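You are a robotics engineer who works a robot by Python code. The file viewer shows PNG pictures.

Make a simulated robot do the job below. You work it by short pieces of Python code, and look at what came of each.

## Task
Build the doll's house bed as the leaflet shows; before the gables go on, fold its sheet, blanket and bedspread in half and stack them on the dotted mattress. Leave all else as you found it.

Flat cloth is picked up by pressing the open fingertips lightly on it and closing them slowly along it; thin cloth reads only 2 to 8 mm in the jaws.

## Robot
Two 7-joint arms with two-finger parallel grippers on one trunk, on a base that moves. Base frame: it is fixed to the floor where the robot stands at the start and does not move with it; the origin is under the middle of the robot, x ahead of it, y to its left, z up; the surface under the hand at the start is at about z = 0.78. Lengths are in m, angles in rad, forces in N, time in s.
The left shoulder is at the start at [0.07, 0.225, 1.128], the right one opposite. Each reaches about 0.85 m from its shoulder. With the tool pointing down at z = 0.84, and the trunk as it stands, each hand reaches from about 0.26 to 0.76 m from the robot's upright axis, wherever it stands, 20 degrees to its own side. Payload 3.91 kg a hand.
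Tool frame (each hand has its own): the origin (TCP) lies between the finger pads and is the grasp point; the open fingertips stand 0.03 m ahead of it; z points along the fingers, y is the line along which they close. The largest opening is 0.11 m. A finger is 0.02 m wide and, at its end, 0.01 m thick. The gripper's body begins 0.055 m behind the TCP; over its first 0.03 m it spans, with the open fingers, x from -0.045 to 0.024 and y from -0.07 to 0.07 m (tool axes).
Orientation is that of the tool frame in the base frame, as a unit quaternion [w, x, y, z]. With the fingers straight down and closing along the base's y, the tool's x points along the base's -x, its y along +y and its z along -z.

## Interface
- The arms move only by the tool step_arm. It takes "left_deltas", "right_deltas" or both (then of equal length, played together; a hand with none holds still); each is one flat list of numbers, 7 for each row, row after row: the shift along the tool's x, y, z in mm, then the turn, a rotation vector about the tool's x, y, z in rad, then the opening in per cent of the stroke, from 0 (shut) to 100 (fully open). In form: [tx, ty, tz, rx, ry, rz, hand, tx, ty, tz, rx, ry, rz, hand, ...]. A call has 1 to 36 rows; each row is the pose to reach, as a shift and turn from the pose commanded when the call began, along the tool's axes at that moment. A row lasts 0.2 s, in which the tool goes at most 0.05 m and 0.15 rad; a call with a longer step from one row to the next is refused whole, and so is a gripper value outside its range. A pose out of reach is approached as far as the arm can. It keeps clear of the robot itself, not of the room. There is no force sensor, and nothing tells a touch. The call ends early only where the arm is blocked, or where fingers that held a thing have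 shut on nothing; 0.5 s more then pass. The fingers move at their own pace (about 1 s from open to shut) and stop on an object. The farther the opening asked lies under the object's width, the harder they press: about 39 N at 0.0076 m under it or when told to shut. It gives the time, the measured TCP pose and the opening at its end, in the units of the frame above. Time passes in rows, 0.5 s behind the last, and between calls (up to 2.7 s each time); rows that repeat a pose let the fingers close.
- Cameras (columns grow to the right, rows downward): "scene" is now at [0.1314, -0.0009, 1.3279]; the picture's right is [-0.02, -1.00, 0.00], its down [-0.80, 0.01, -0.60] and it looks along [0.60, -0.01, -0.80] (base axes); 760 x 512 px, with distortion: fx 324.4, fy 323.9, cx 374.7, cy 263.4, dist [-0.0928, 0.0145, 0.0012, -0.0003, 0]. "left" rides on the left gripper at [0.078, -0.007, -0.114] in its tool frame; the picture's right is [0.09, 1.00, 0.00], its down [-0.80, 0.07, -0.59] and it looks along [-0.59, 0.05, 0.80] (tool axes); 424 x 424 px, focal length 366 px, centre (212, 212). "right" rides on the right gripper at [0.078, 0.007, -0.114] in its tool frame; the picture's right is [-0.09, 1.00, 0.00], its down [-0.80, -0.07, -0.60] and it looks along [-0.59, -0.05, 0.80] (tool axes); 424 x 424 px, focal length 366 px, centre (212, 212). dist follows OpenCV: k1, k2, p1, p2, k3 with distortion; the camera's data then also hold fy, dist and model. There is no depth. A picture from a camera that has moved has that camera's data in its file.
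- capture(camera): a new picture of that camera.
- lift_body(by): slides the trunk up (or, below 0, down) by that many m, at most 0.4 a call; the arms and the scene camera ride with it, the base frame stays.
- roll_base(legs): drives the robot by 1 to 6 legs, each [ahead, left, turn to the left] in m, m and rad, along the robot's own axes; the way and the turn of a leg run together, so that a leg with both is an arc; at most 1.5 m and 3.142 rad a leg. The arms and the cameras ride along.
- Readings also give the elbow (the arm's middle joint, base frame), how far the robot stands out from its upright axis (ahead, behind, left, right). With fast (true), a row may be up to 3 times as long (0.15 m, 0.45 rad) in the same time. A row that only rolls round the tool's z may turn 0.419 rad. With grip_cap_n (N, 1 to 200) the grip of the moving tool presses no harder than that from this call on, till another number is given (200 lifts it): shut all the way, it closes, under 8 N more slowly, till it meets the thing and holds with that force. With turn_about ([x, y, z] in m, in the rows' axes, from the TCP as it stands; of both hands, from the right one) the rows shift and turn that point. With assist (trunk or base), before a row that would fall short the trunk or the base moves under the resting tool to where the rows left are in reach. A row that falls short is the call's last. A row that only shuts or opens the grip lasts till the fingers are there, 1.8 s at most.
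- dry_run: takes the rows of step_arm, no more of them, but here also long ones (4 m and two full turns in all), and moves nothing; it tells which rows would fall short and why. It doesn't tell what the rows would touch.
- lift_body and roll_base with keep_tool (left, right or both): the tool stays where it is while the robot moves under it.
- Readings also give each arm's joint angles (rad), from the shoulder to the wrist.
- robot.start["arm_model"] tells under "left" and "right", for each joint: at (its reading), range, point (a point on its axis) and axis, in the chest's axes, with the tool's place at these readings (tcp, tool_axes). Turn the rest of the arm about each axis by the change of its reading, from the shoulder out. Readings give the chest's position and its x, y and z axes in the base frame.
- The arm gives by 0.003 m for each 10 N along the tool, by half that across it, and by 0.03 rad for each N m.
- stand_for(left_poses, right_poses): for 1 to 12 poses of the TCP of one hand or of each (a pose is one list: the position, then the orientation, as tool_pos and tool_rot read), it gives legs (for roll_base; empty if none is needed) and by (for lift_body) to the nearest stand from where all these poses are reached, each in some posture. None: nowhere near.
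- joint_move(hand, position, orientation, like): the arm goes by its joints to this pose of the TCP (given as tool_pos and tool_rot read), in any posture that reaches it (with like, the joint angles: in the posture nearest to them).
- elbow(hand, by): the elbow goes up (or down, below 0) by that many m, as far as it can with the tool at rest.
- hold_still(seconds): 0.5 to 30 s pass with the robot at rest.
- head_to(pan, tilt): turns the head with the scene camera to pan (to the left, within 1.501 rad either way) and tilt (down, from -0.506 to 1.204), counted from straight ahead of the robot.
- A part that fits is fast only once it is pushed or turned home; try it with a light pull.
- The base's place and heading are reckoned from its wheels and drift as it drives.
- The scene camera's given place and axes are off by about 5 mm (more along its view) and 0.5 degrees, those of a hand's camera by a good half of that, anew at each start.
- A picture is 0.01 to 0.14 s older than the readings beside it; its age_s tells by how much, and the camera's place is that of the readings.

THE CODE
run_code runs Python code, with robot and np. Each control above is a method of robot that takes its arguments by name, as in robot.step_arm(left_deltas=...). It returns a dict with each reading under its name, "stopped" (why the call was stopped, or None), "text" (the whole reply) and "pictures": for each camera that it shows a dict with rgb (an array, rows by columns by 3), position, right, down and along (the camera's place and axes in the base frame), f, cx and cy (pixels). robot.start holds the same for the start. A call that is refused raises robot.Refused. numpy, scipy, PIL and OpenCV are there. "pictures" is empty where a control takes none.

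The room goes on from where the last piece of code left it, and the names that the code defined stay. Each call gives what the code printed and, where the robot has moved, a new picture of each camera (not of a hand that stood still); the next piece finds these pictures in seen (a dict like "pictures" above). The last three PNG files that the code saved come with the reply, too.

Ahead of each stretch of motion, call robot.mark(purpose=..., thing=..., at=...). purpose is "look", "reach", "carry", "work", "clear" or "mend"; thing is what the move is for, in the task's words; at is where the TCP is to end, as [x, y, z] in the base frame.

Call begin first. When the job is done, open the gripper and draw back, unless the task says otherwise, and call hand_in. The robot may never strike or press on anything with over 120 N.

Request:
begin()

```text
The code runs in /workdir/runs/start0.
clock: 0.0
left_tool_pos: [0.4835, 0.2912, 1.1141]
left_tool_rot: [0.0, 0.0, 1.0, 0.0]
left_grip_width: 0.11
left_joint angles: [2.714, 0.562, -2.522, 1.585, -1.463, 0.876, 2.176]
left_elbow: [0.193, 0.375, 1.358]
right_tool_pos: [0.4111, -0.1665, 1.1078]
right_tool_rot: [-0.001, 0.0, 1.0, -0.001]
right_grip_width: 0.11
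right_joint angles: [2.787, 0.534, -2.272, 1.937, -1.304, 0.932, 2.726]
right_elbow: [0.174, -0.365, 1.373]
trunk travel left (down, up): [-0.623, 0.317]
robot x, y, heading: [-0.0009, -0.0013, 0.002]
stands out: [0.54, 0.26, 0.46, 0.44]
chest position: [0.004, 0.0004, 1.1275]
chest axes: [[1.0, 0.0, -0.0035], [0.0, 1.0, -0.0004], [0.0035, 0.0004, 1.0]]
head pan, tilt: [-0.017, 0.918]
at 0 s; pictures: scene, right, left
```

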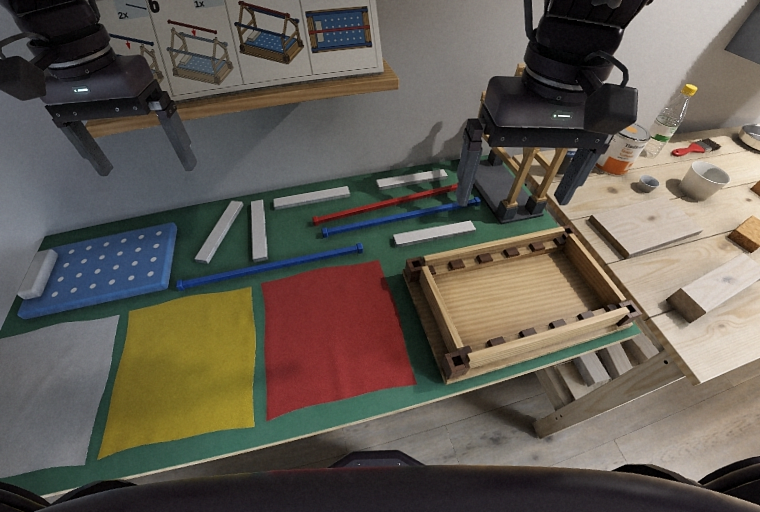

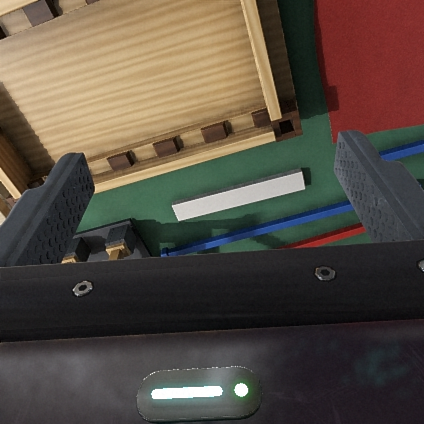

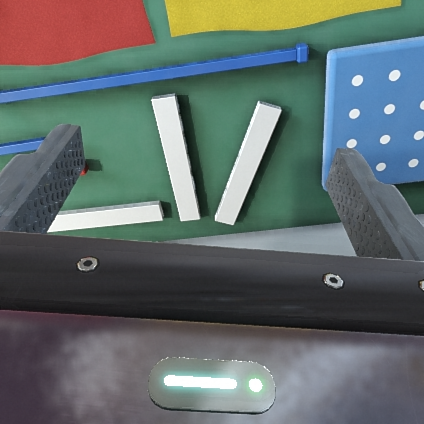

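```python
import json, os
print(robot.start.keys())
print(robot.start['text'])
for k,v in robot.start['pictures'].items():
    print(k,{a:(b if a!='rgb' else b.shape) for a,b in v.items()})
print(robot.start['arm_model'])
print(os.getcwd(), os.listdir('.'))
print([m for m in dir(robot) if not m.startswith('_')])
from PIL import Image
im=Image.fromarray(robot.start['pictures']['scene']['rgb'])
im.resize((1520,1024),Image.LANCZOS).save('s0.png')
```

```text
dict_keys(['stopped', 'text', 'clock', 'left_tool_pos', 'left_tool_rot', 'left_grip_width', 'left_joint angles', 'left_elbow', 'right_tool_pos', 'right_tool_rot', 'right_grip_width', 'right_joint angles', 'right_elbow', 'trunk travel left (down, up)', 'robot x, y, heading', 'stands out', 'chest position', 'chest axes', 'head pan, tilt', 'pictures', 'arm_model'])
clock: 0.0
left_tool_pos: [0.4835, 0.2912, 1.1141]
left_tool_rot: [0.0, 0.0, 1.0, 0.0]
left_grip_width: 0.11
left_joint angles: [2.714, 0.562, -2.522, 1.585, -1.463, 0.876, 2.176]
left_elbow: [0.193, 0.375, 1.358]
right_tool_pos: [0.4111, -0.1665, 1.1078]
right_tool_rot: [-0.001, 0.0, 1.0, -0.001]
right_grip_width: 0.11
right_joint angles: [2.787, 0.534, -2.272, 1.937, -1.304, 0.932, 2.726]
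right_elbow: [0.174, -0.365, 1.373]
trunk travel left (down, up): [-0.623, 0.317]
robot x, y, heading: [-0.0009, -0.0013, 0.002]
stands out: [0.54, 0.26, 0.46, 0.44]
chest position: [0.004, 0.0004, 1.1275]
chest axes: [[1.0, 0.0, -0.0035], [0.0, 1.0, -0.0004], [0.0035, 0.0004, 1.0]]
head pan, tilt: [-0.017, 0.918]
scene {'position': array([ 1.3140e-01, -9.0000e-04,  1.3279e+00]), 'right': array([-1.820e-02, -9.998e-01,  4.000e-04]), 'down': array([-0.7962,  0.0142, -0.6048]), 'along': array([ 0.6047, -0.0113, -0.7964]), 'f': 324.4, 'cx': 374.7, 'cy': 263.4, 'fy': 323.9, 'dist': array([-0.0928,  0.0145,  0.0012, -0.0003,  0.    ]), 'model': 'radial', 'age_s': 0.108, 'rgb': (512, 760, 3)}
right {'position': array([ 0.3329, -0.1594,  1.2221]), 'right': array([ 0.0881,  0.9961, -0.0012]), 'down': array([ 0.8026, -0.0702,  0.5924]), 'along': array([ 0.5901, -0.0531, -0.8056]), 'f': 366.4, 'cx': 212.0, 'cy': 212.0, 'age_s': 0.089, 'rgb': (424, 424, 3)}
left {'position': array([0.4055, 0.285 , 1.2276]), 'right': array([-0.0873,  0.9962,  0.001 ]), 'down': array([0.8023, 0.0697, 0.5928]), 'along': array([ 0.5905,  0.0525, -0.8054]), 'f': 366.4, 'cx': 212.0, 'cy': 212.0, 'age_s': 0.086, 'rgb': (424, 424, 3)}
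{'left': {'at': [2.71469, 0.562, -2.52252, 1.58511, -1.46241, 0.87598, 2.17695], 'range': [[-1.15192, 2.96706], [-0.40143, 2.56563], [-2.56563, 2.56563], [0.03491, 2.51327], [-1.46608, 1.46608], [-2.00713, 2.00713], [-3.00197, 3.00197]], 'point': [[0.066, 0.1546, 0.0005], [0.066, 0.2246, 0.0005], [0.0973, 0.2725, 0.07], [0.1877, 0.3745, 0.231], [0.4413, 0.2429, 0.2281], [0.4744, 0.2903, 0.1804], [0.4748, 0.2903, 0.1254]], 'axis': [[0.0, -1.0, -0.0004], [-0.9117, -0.0002, 0.4109], [-0.3477, -0.5325, -0.7717], [0.3508, 0.6894, -0.6338], [-0.3601, -0.5254, -0.7709], [-0.8215, 0.5702, -0.0049], [-0.0064, -0.0006, 1.0]], 'slides': [False, False, False, False, False, False, False], 'tcp': [0.4757, 0.2904, -0.0096], 'tool_axes': [[-1.0, 0.0006, -0.0064], [0.0006, 1.0, 0.0006], [0.0064, 0.0006, -1.0]]}, 'right': {'at': [2.78764, 0.5339, -2.27155, 1.93766, -1.30289, 0.93166, 2.7269], 'range': [[-1.15192, 2.96706], [-0.40143, 2.56563], [-2.56563, 2.56563], [0.03491, 2.51327], [-1.46608, 1.46608], [-2.00713, 2.00713], [-3.00197, 3.00197]], 'point': [[0.066, -0.1554, 0.0004], [0.066, -0.2254, 0.0003], [0.0926, -0.2712, 0.0731], [0.1695, -0.365, 0.2457], [0.3467, -0.1427, 0.2176], [0.4021, -0.1671, 0.1732], [0.4024, -0.1671, 0.1182]], 'axis': [[0.0, -1.0, -0.0004], [0.9392, 0.0001, -0.3433], [0.2955, -0.5093, 0.8083], [-0.6052, 0.5549, 0.5708], [0.541, -0.2394, 0.8062], [0.403, 0.9152, 0.0014], [0.0061, -0.0012, -1.0]], 'slides': [False, False, False, False, False, False, False], 'tcp': [0.4032, -0.1673, -0.0168], 'tool_axes': [[-1.0, 0.0001, -0.0061], [0.0001, 1.0, -0.0012], [0.0061, -0.0012, -1.0]]}}
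/workdir/runs/start0 ['now.json', '.link', '.new', '.mark', '.shown', 'printed.txt', 'pics']
['Refused', 'start']
at 0 s; pictures: s0.png
```

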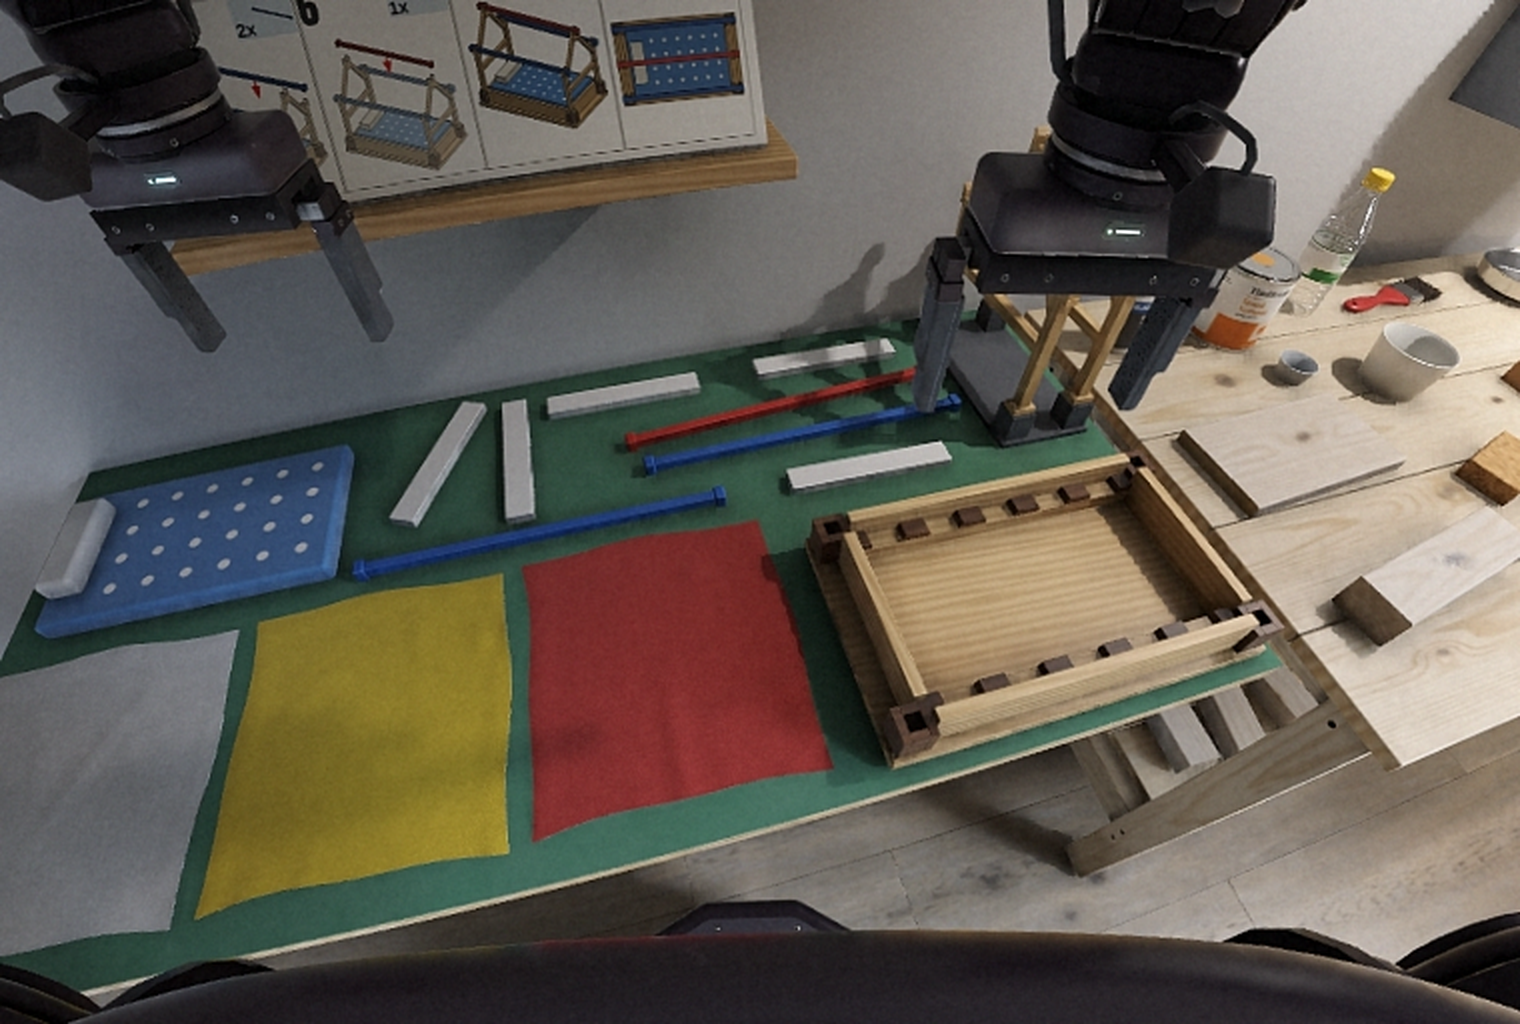

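```python
import numpy as np, cv2
from PIL import Image
robot.mark(purpose="look", thing="leaflet", at=[0.4835,0.2912,1.1141])
r=robot.head_to(pan=0.25, tilt=0.15)
print(r['text'])
p=robot.capture(camera='scene')
print(p.keys())
P=p['pictures']['scene']
Image.fromarray(P['rgb']).resize((1520,1024),Image.LANCZOS).save('s1.png')
```

```text
clock: 1.5
left_tool_pos: [0.4836, 0.2914, 1.1142]
left_tool_rot: [-0.001, 0.0, 1.0, 0.0]
left_grip_width: 0.11
left_joint angles: [2.714, 0.562, -2.524, 1.583, -1.464, 0.878, 2.175]
left_elbow: [0.193, 0.375, 1.358]
right_tool_pos: [0.4114, -0.1669, 1.1079]
right_tool_rot: [-0.001, 0.0, 1.0, -0.001]
right_grip_width: 0.11
right_joint angles: [2.787, 0.534, -2.272, 1.936, -1.304, 0.932, 2.724]
right_elbow: [0.174, -0.364, 1.373]
trunk travel left (down, up): [-0.623, 0.317]
robot x, y, heading: [-0.0009, -0.0013, 0.002]
stands out: [0.54, 0.26, 0.46, 0.44]
chest position: [0.004, 0.0004, 1.1275]
chest axes: [[1.0, 0.0, -0.0035], [0.0, 1.0, -0.0004], [0.0035, 0.0004, 1.0]]
head pan, tilt: [0.25, 0.152]
dict_keys(['stopped', 'text', 'taken', 'pictures'])
at 2 s; pictures: scene, s1.png
```

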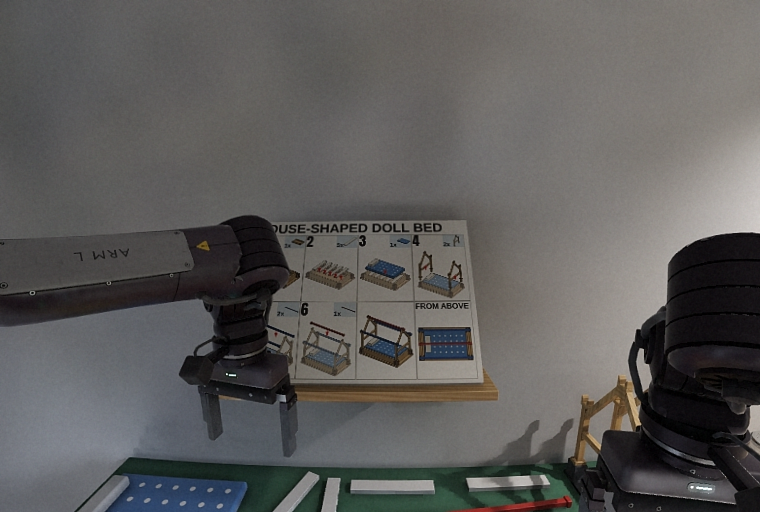

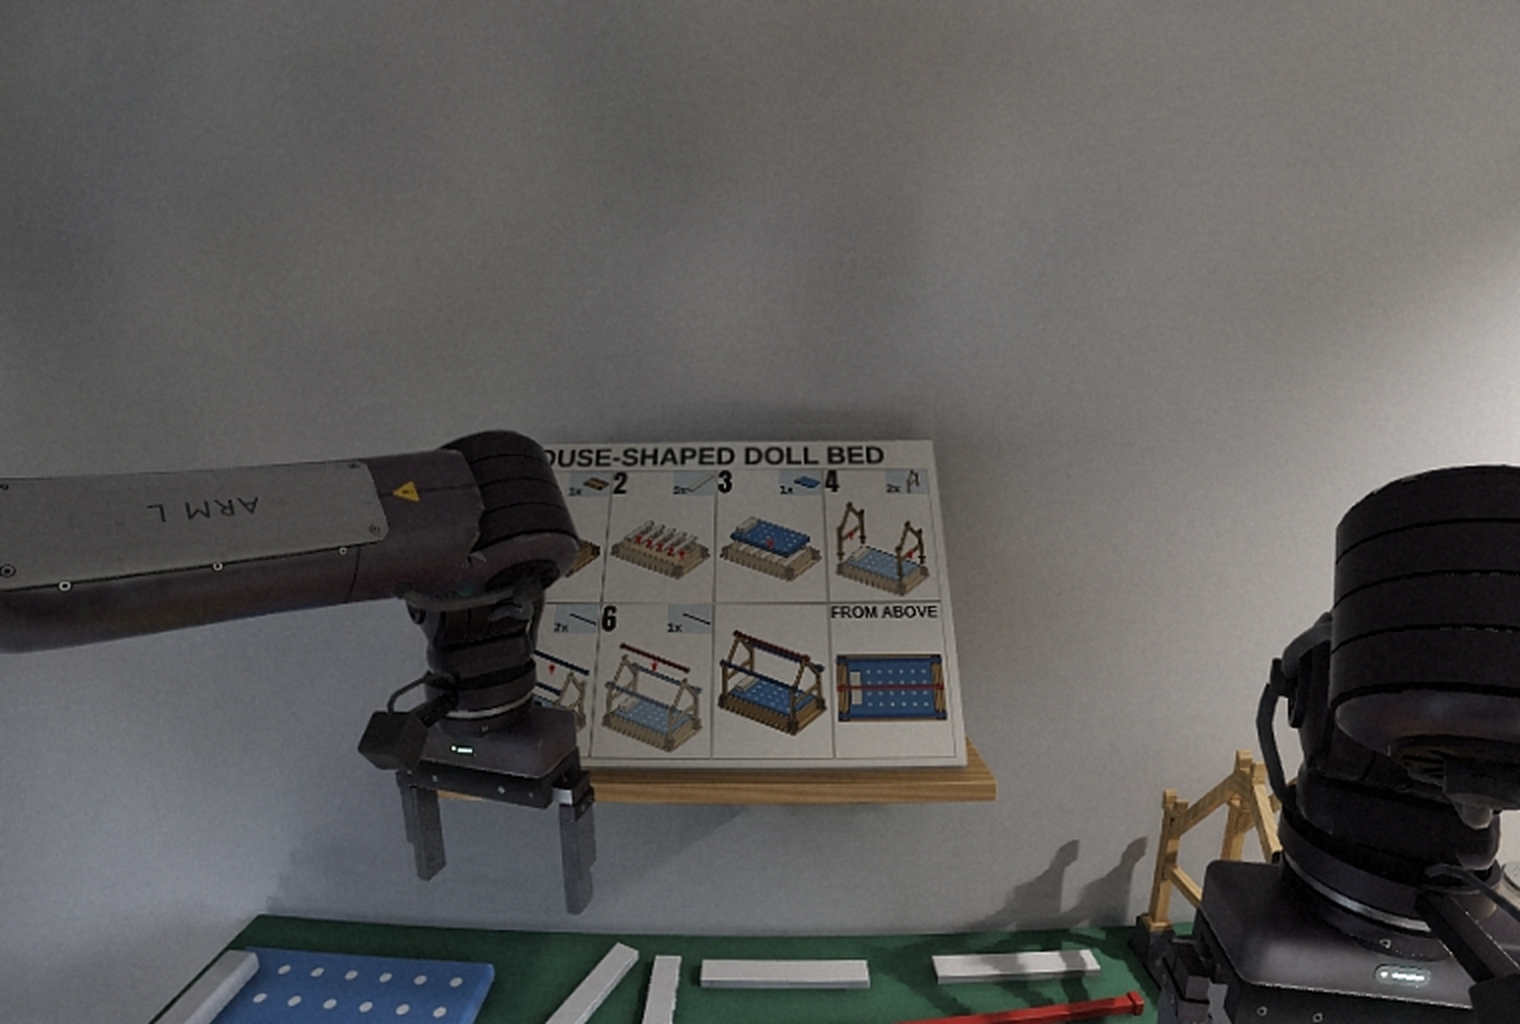

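```python
def cap(cam,n=1):
    acc=None
    for i in range(n):
        p=robot.capture(camera=cam)['pictures'][cam]
        a=p['rgb'].astype(np.float32)
        acc=a if acc is None else acc+a
    p=dict(p); p['rgb']=np.clip(acc/n,0,255).astype(np.uint8)
    return p
def crop(P,x0,y0,x1,y1,s,name,gain=1.0,grid=0):
    a=P['rgb'] if isinstance(P,dict) else P
    a=np.clip(a[y0:y1,x0:x1].astype(np.float32)*gain,0,255).astype(np.uint8)
    b=cv2.resize(a,None,fx=s,fy=s,interpolation=cv2.INTER_CUBIC)
    if grid:
        b=b.copy()
        for x in range((x0//grid+1)*grid,x1,grid):
            X=int((x-x0+0.5)*s); cv2.line(b,(X,0),(X,8),(255,255,0),1); cv2.putText(b,str(x),(X-12,20),0,0.4,(255,255,0),1)
        for y in range((y0//grid+1)*grid,y1,grid):
            Y=int((y-y0+0.5)*s); cv2.line(b,(0,Y),(8,Y),(255,255,0),1); cv2.putText(b,str(y),(10,Y+4),0,0.4,(255,255,0),1)
    Image.fromarray(b).save(name)
L1=cap('scene',8)
crop(L1,255,210,495,395,6,'a.png',1.6)
print({a:b for a,b in L1.items() if a!='rgb'})
```

```text
{'position': array([0.1483, 0.0244, 1.3976]), 'right': array([ 2.471e-01, -9.690e-01, -5.000e-04]), 'down': array([-0.1494, -0.0376, -0.9881]), 'along': array([ 0.9574,  0.2443, -0.1541]), 'f': 324.4, 'cx': 374.7, 'cy': 263.4, 'fy': 323.9, 'dist': array([-0.0928,  0.0145,  0.0012, -0.0003,  0.    ]), 'model': 'radial', 'age_s': 0.084}
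at 2 s; pictures: a.png
```

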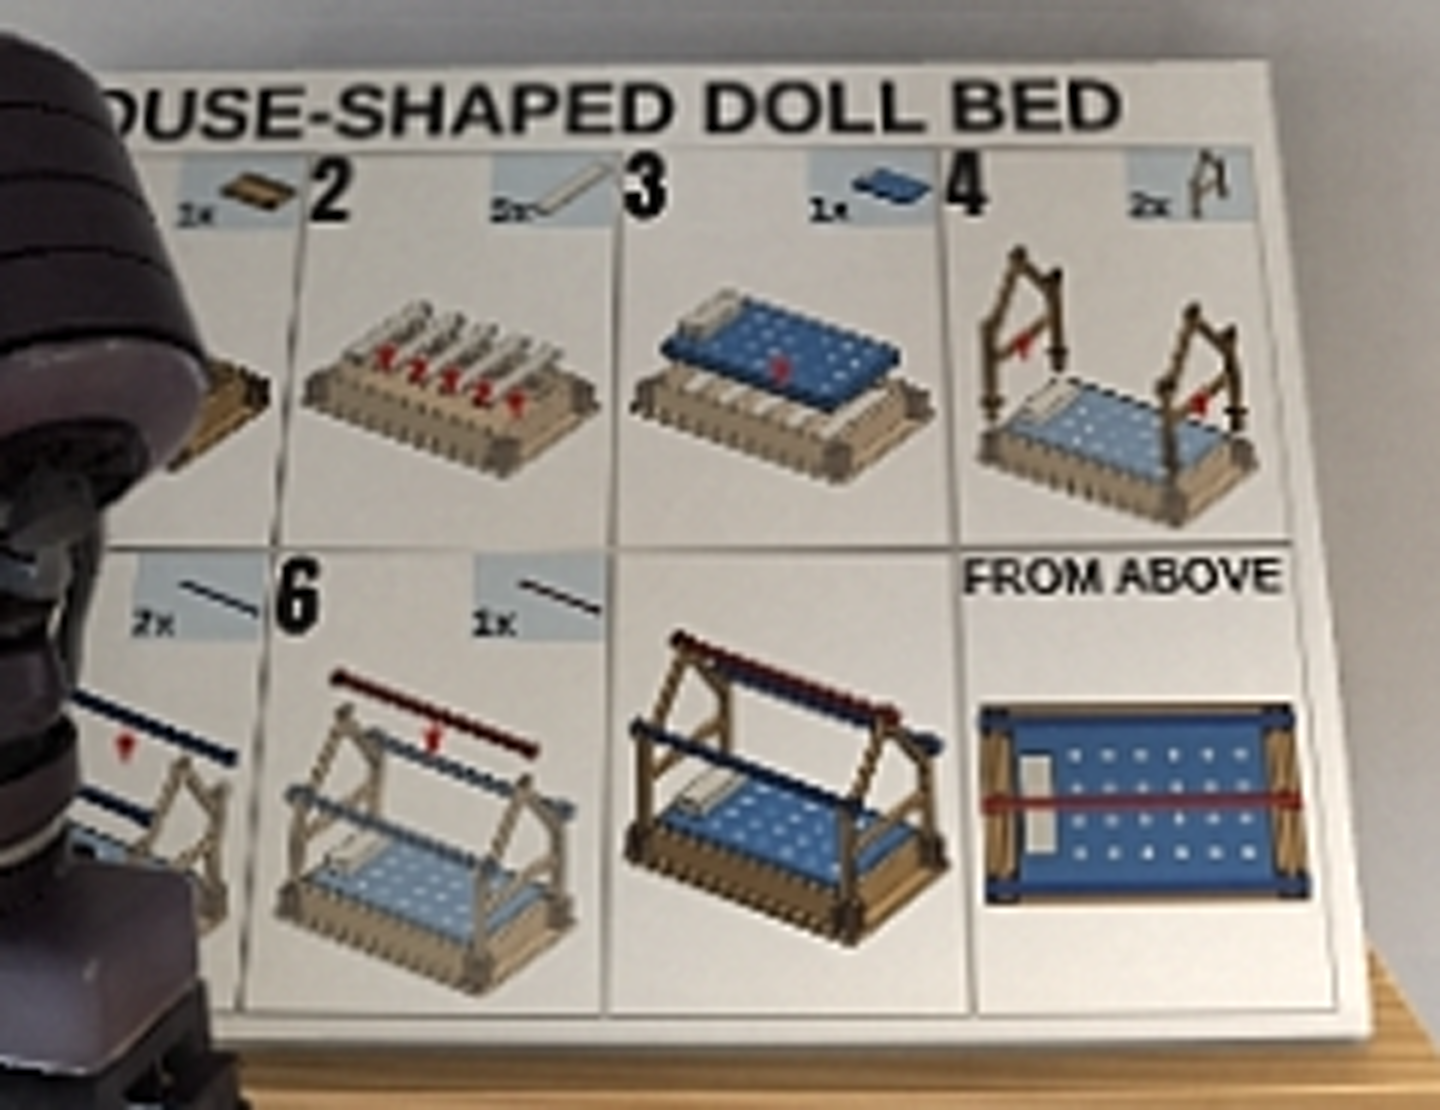

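```python
from scipy.spatial.transform import Rotation as Rot
def camK(P):
    return np.array([[P['f'],0,P['cx']],[0,P.get('fy',P['f']),P['cy']],[0,0,1.]])
def camR(P):
    R=np.array([P['right'],P['down'],P['along']],float)
    u,s,vt=np.linalg.svd(R); return u@vt
def ray(P,u,v):
    d=np.array(P.get('dist',np.zeros(5)),float)
    n=cv2.undistortPointsIter(np.array([[[u,v]]],float),camK(P),d,None,None,(3,50,1e-9))[0,0]
    r=camR(P).T@np.array([n[0],n[1],1.]); return r/np.linalg.norm(r)
def onz(P,u,v,z):
    r=ray(P,u,v); o=np.array(P['position'],float); return o+r*(z-o[2])/r[2]
def proj(P,X):
    X=np.atleast_2d(np.array(X,float))
    Y=(X-np.array(P['position']))@camR(P).T
    x=Y[:,0]/Y[:,2]; y=Y[:,1]/Y[:,2]
    k1,k2,p1,p2,k3=np.array(P.get('dist',np.zeros(5)),float)
    r2=x*x+y*y; g=1+k1*r2+k2*r2**2+k3*r2**3
    xd=x*g+2*p1*x*y+p2*(r2+2*x*x); yd=y*g+p1*(r2+2*y*y)+2*p2*x*y
    out=np.stack([P['f']*xd+P['cx'],P.get('fy',P['f'])*yd+P['cy']],1)
    out[(Y[:,2]<=0.01)|(r2>3.5)]=-1e4
    return out
def tri(obs):
    A=np.zeros((3,3)); b=np.zeros(3)
    for P,u,v in obs:
        r=ray(P,u,v); M=np.eye(3)-np.outer(r,r); A+=M; b+=M@np.array(P['position'])
    X=np.linalg.solve(A,b)
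    return X,[ (proj(P,X)[0]-[u,v]).round(1) for P,u,v in obs]
S0=robot.start['pictures']['scene']; R0=robot.start['pictures']['right']; L0=robot.start['pictures']['left']
robot.mark(purpose="look", thing="parts on the mat", at=[0.4835,0.2912,1.1141])
r=robot.head_to(pan=0.75, tilt=0.95)
S1=cap('scene',6)
r=robot.head_to(pan=-0.3, tilt=0.75)
S2=cap('scene',6)
crop(S1,0,0,760,512,2,'a.png',1.2,50)
crop(S2,0,0,760,512,2,'b.png',1.2,50)
```

```text
at 5 s; pictures: scene, a.png, b.png
```

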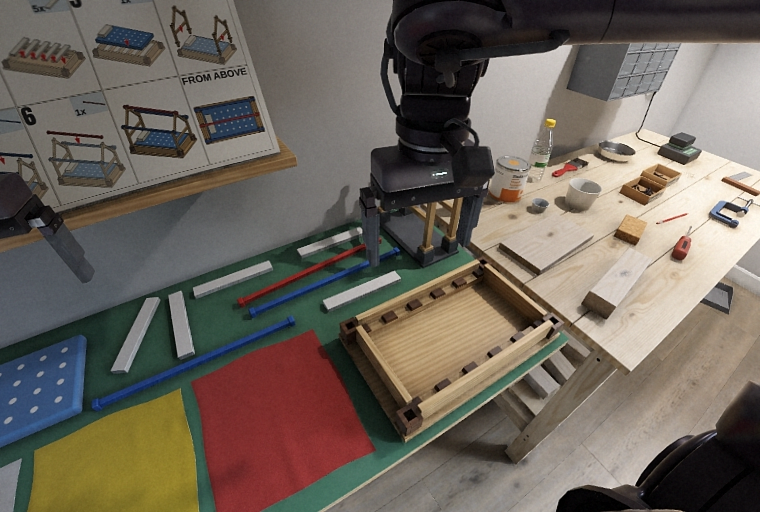

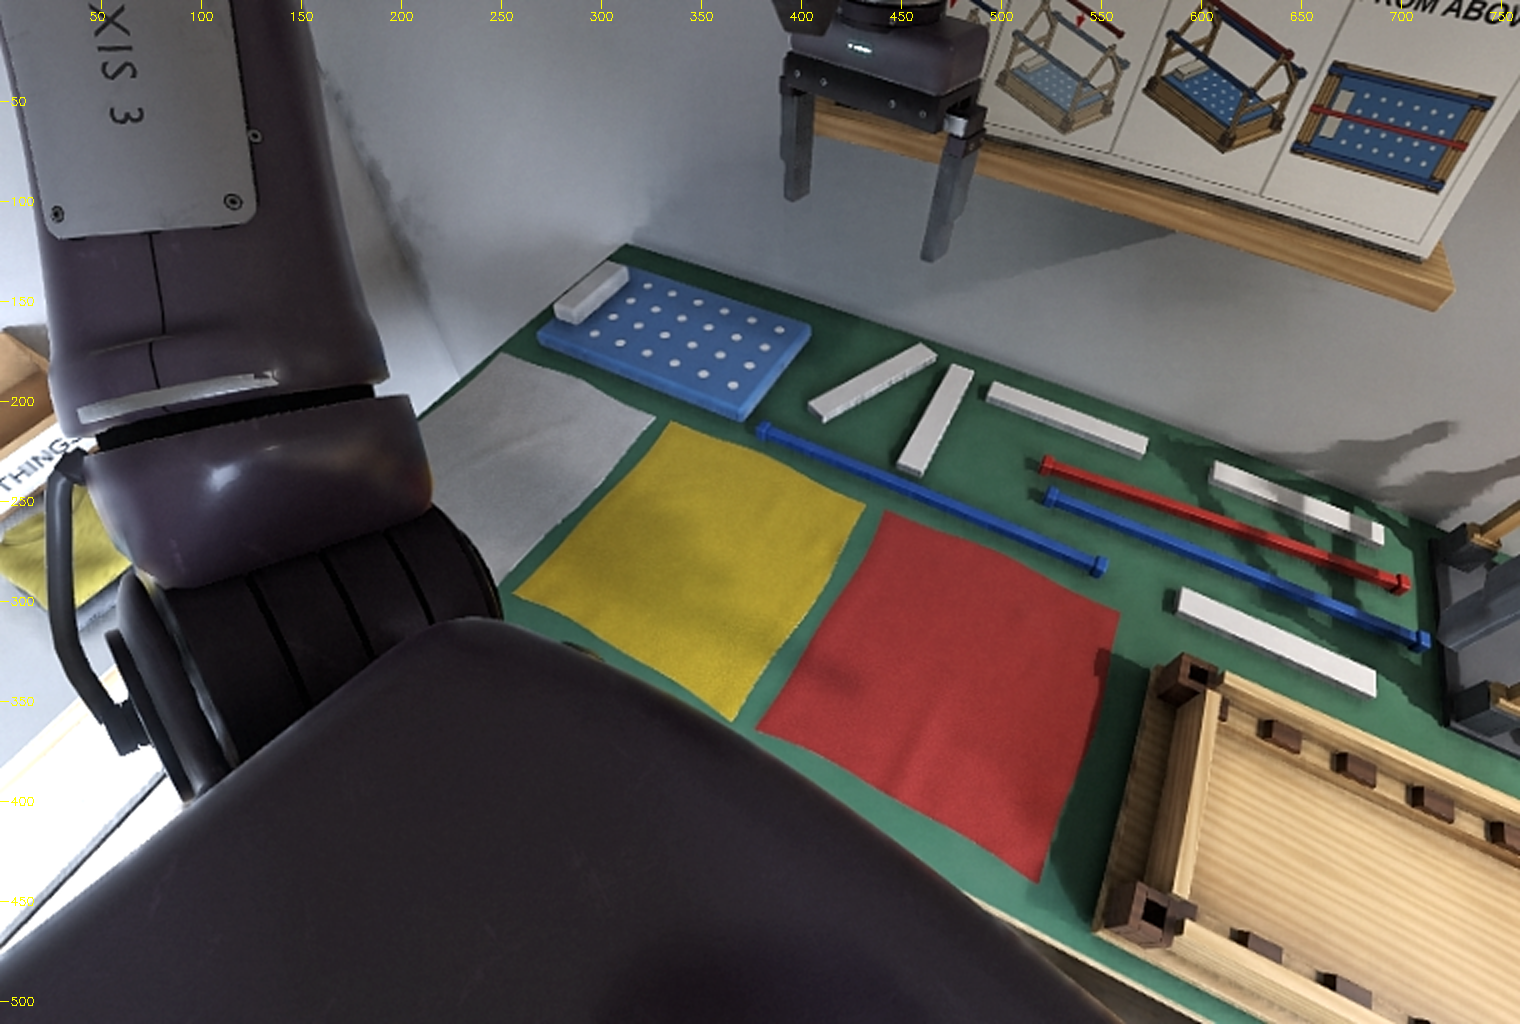

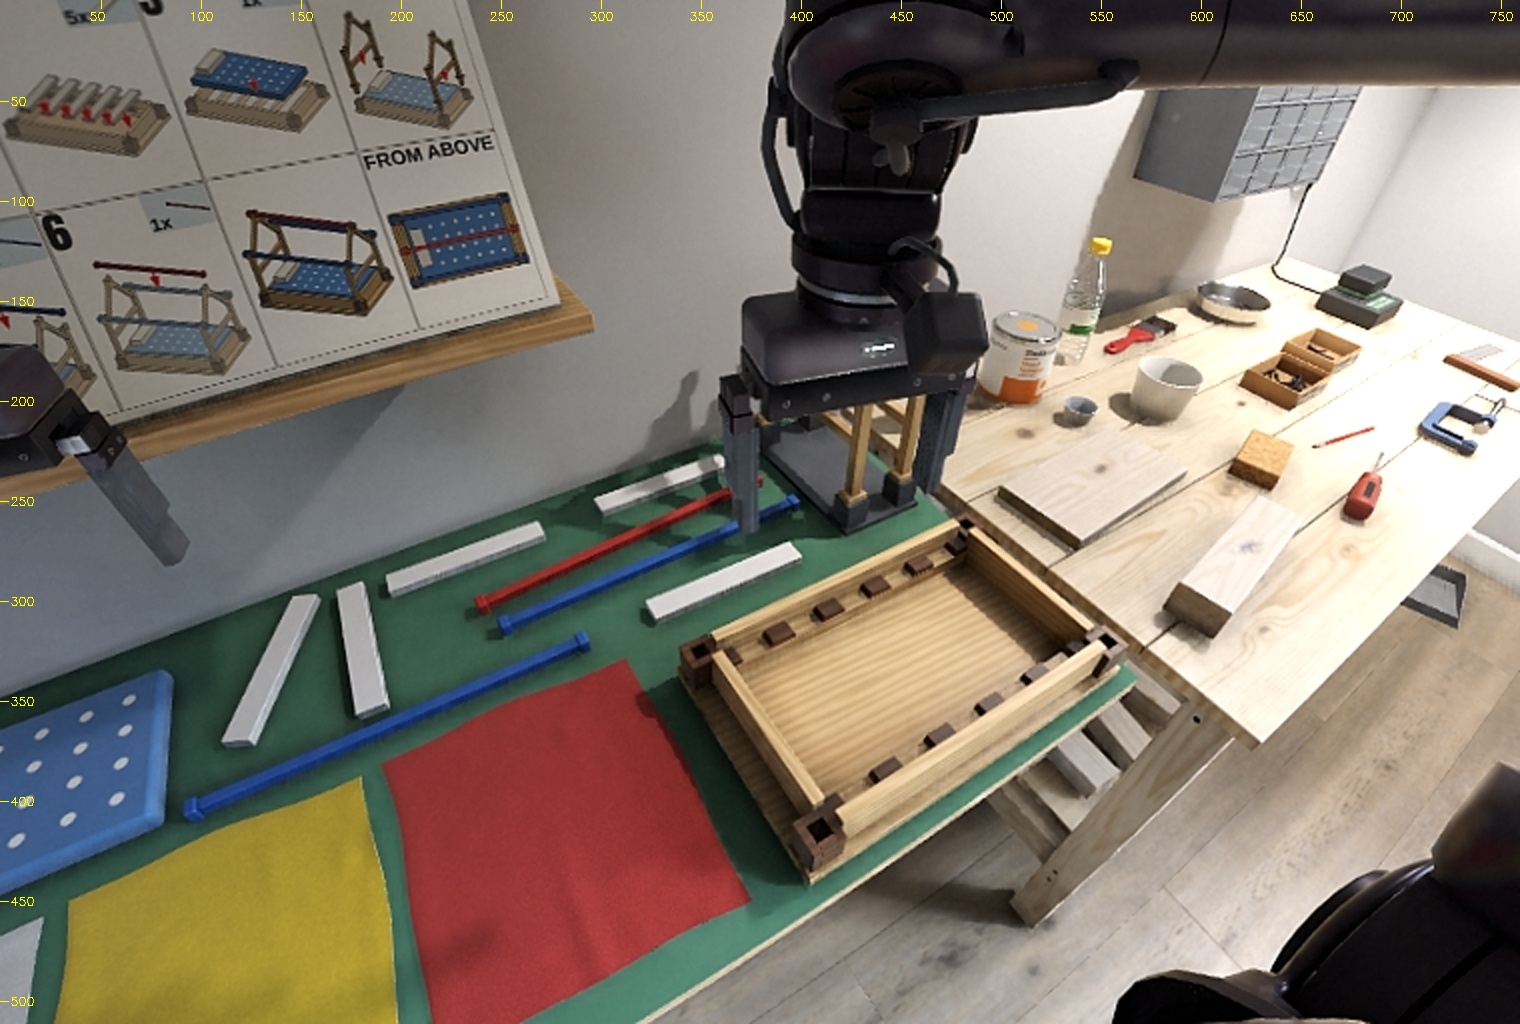

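```python
def ortho(P,z,x0,x1,y0,y1,res,th=0.,org=(0,0)):
    # image: up = +x(table), left=+y
    xs=np.arange(x1,x0,-res); ys=np.arange(y1,y0,-res)
    Y,X=np.meshgrid(ys,xs)
    c,s=np.cos(th),np.sin(th)
    W=np.stack([org[0]+c*X-s*Y,org[1]+s*X+c*Y,np.full(X.shape,z)],-1).reshape(-1,3)
    uv=proj(P,W).reshape(X.shape+(2,)).astype(np.float32)
    return cv2.remap(P['rgb'],uv[...,0],uv[...,1],cv2.INTER_CUBIC)
def ogrid(img,x0,x1,y0,y1,res,step=0.05,lines=True):
    img=img.copy()
    for x in np.arange(np.ceil(x0/step)*step,x1,step):
        r=int(round((x1-x)/res)); 
        if lines: img[r:r+1]=(img[r:r+1]*0.6+np.array([100,100,100])*1).clip(0,255)
        cv2.putText(img,'%.2f'%x,(2,r-2),0,0.4,(255,255,0),1)
    for y in np.arange(np.ceil(y0/step)*step,y1,step):
        c=int(round((y1-y)/res)); 
        if lines: img[:,c:c+1]=(img[:,c:c+1]*0.6+100).clip(0,255)
        cv2.putText(img,'%.2f'%y,(c+2,12),0,0.4,(255,255,0),1)
    return img
for nm,P in (('a',S0),('b',S1),('c',S2)):
    o=ortho(P,0.78,0.05,0.95,-0.6,0.9,0.001)
    Image.fromarray(ogrid(o,0.05,0.95,-0.6,0.9,0.001,0.1)).save(nm+'.png')
```

```text
at 5 s; pictures: a.png, b.png, c.png
```

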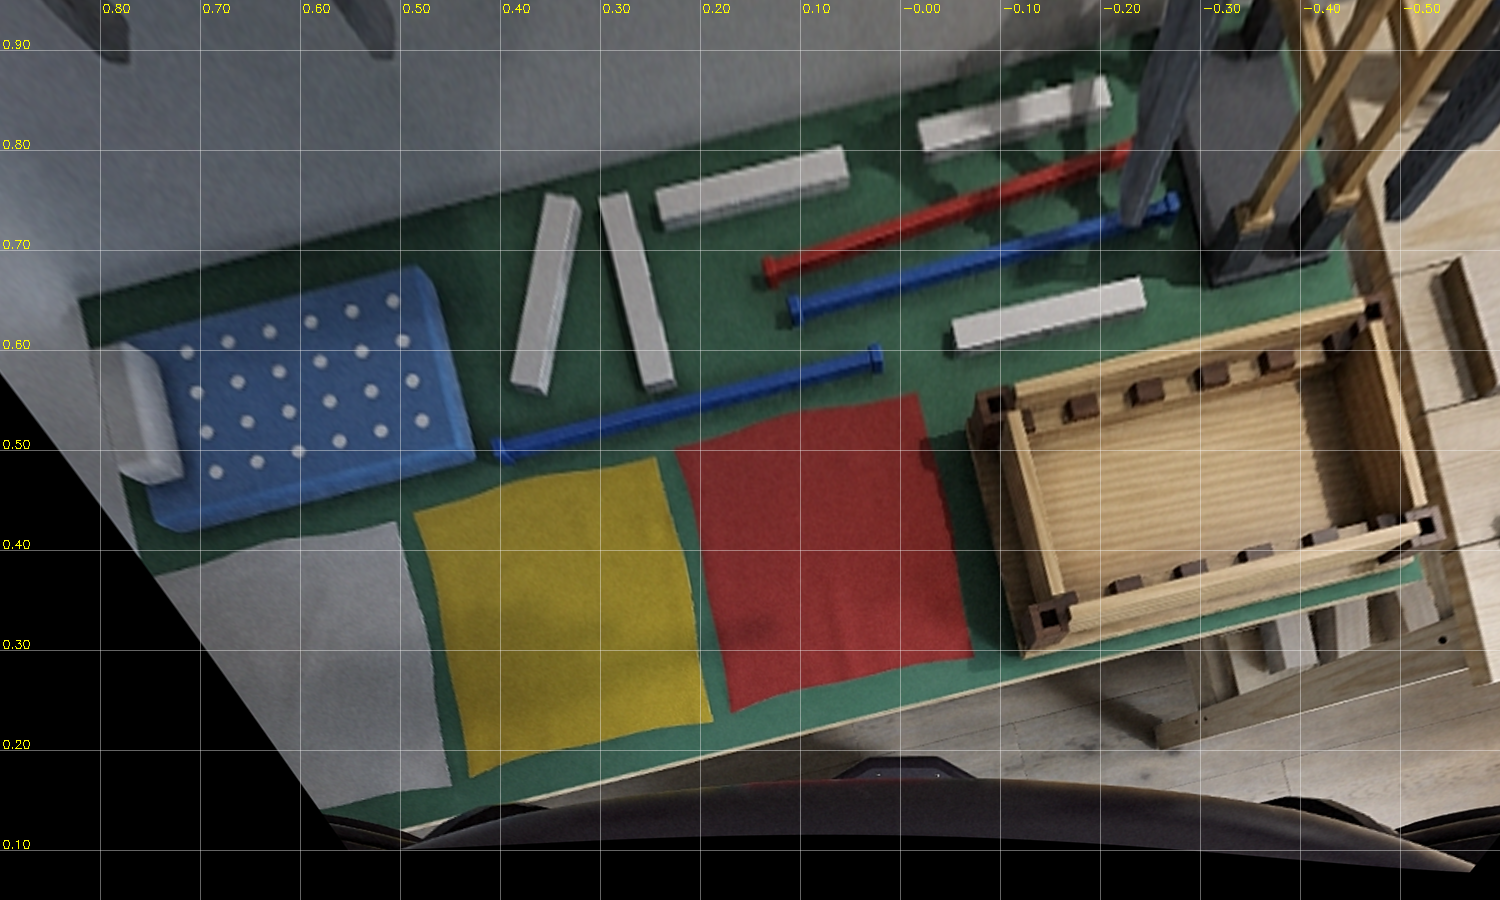

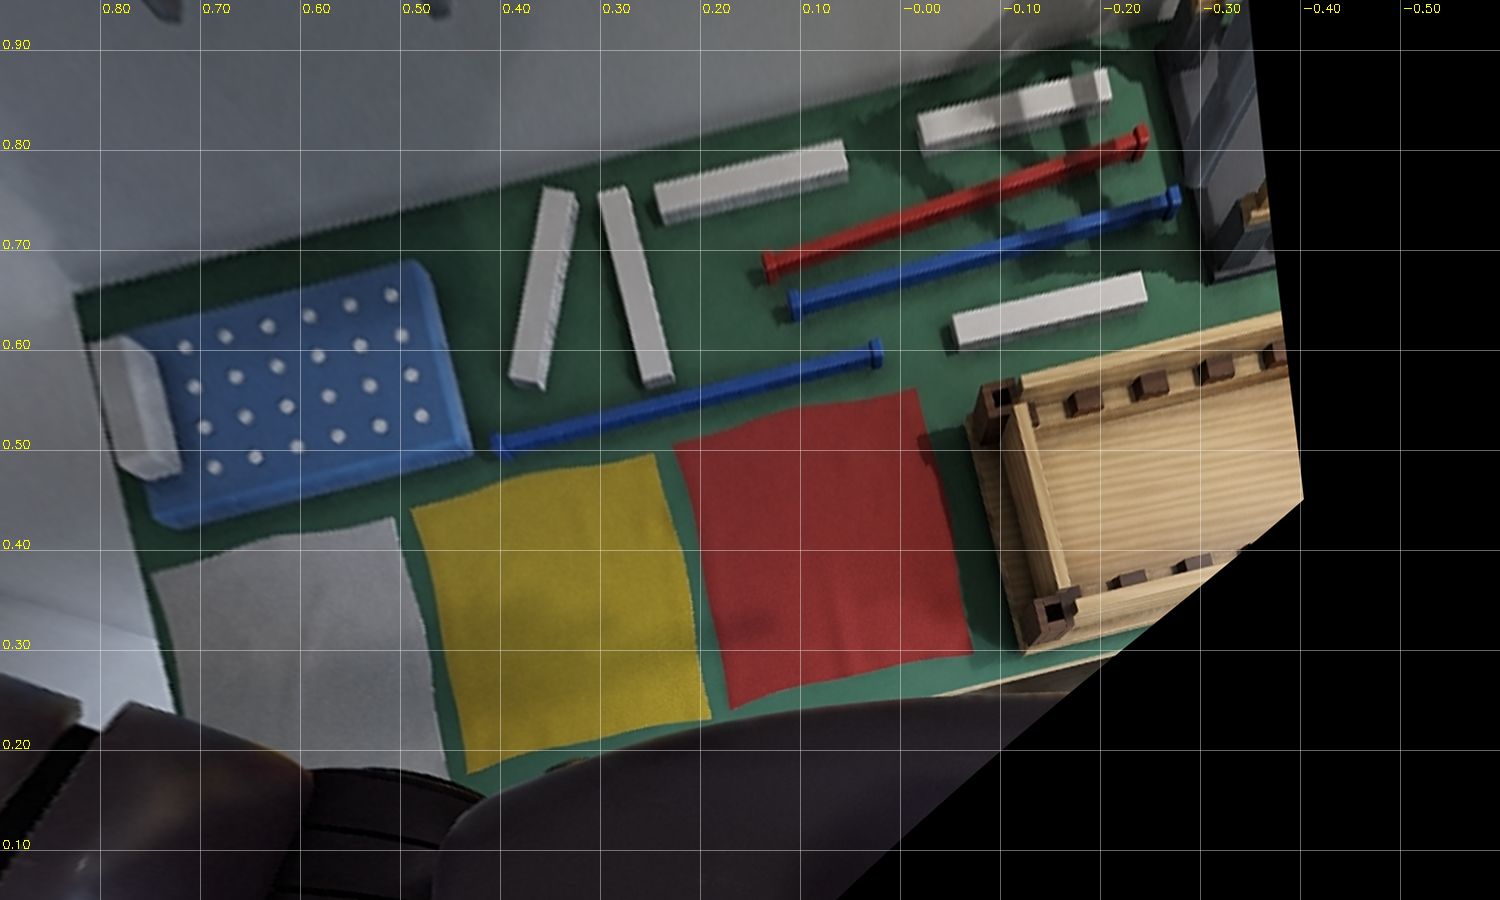

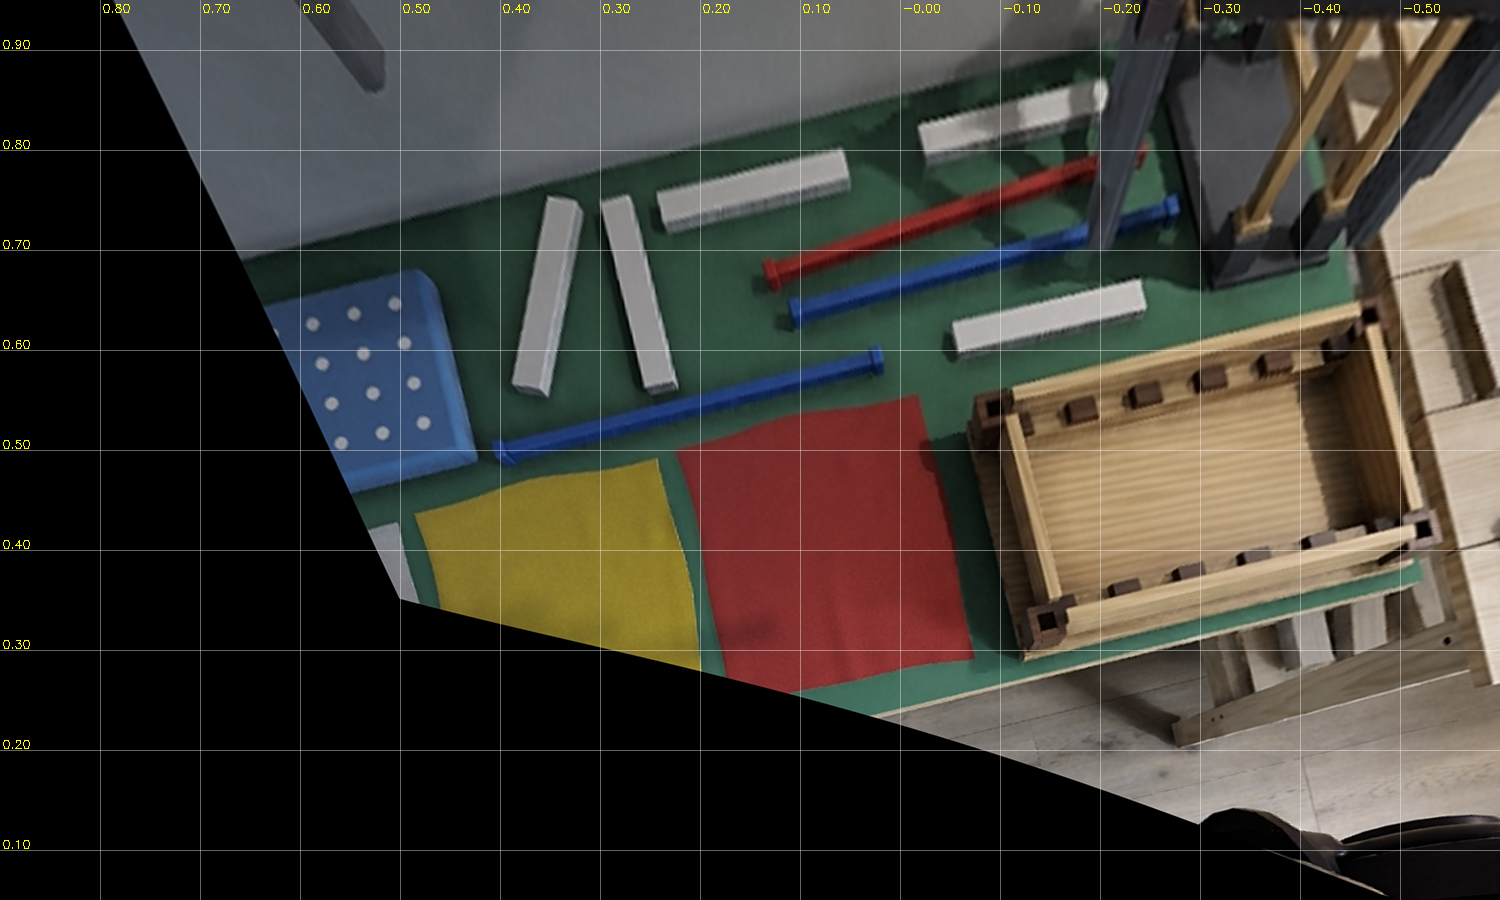

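```python
R0=cap('right',6); L0=cap('left',6)
crop(R0,0,0,424,280,3.5,'a.png',1.2,20)
crop(L0,0,0,424,280,3.5,'b.png',1.0,20)
crop(S2,320,180,600,460,4.5,'c.png',1.2,20)
```

```text
at 5 s; pictures: a.png, b.png, c.png
```

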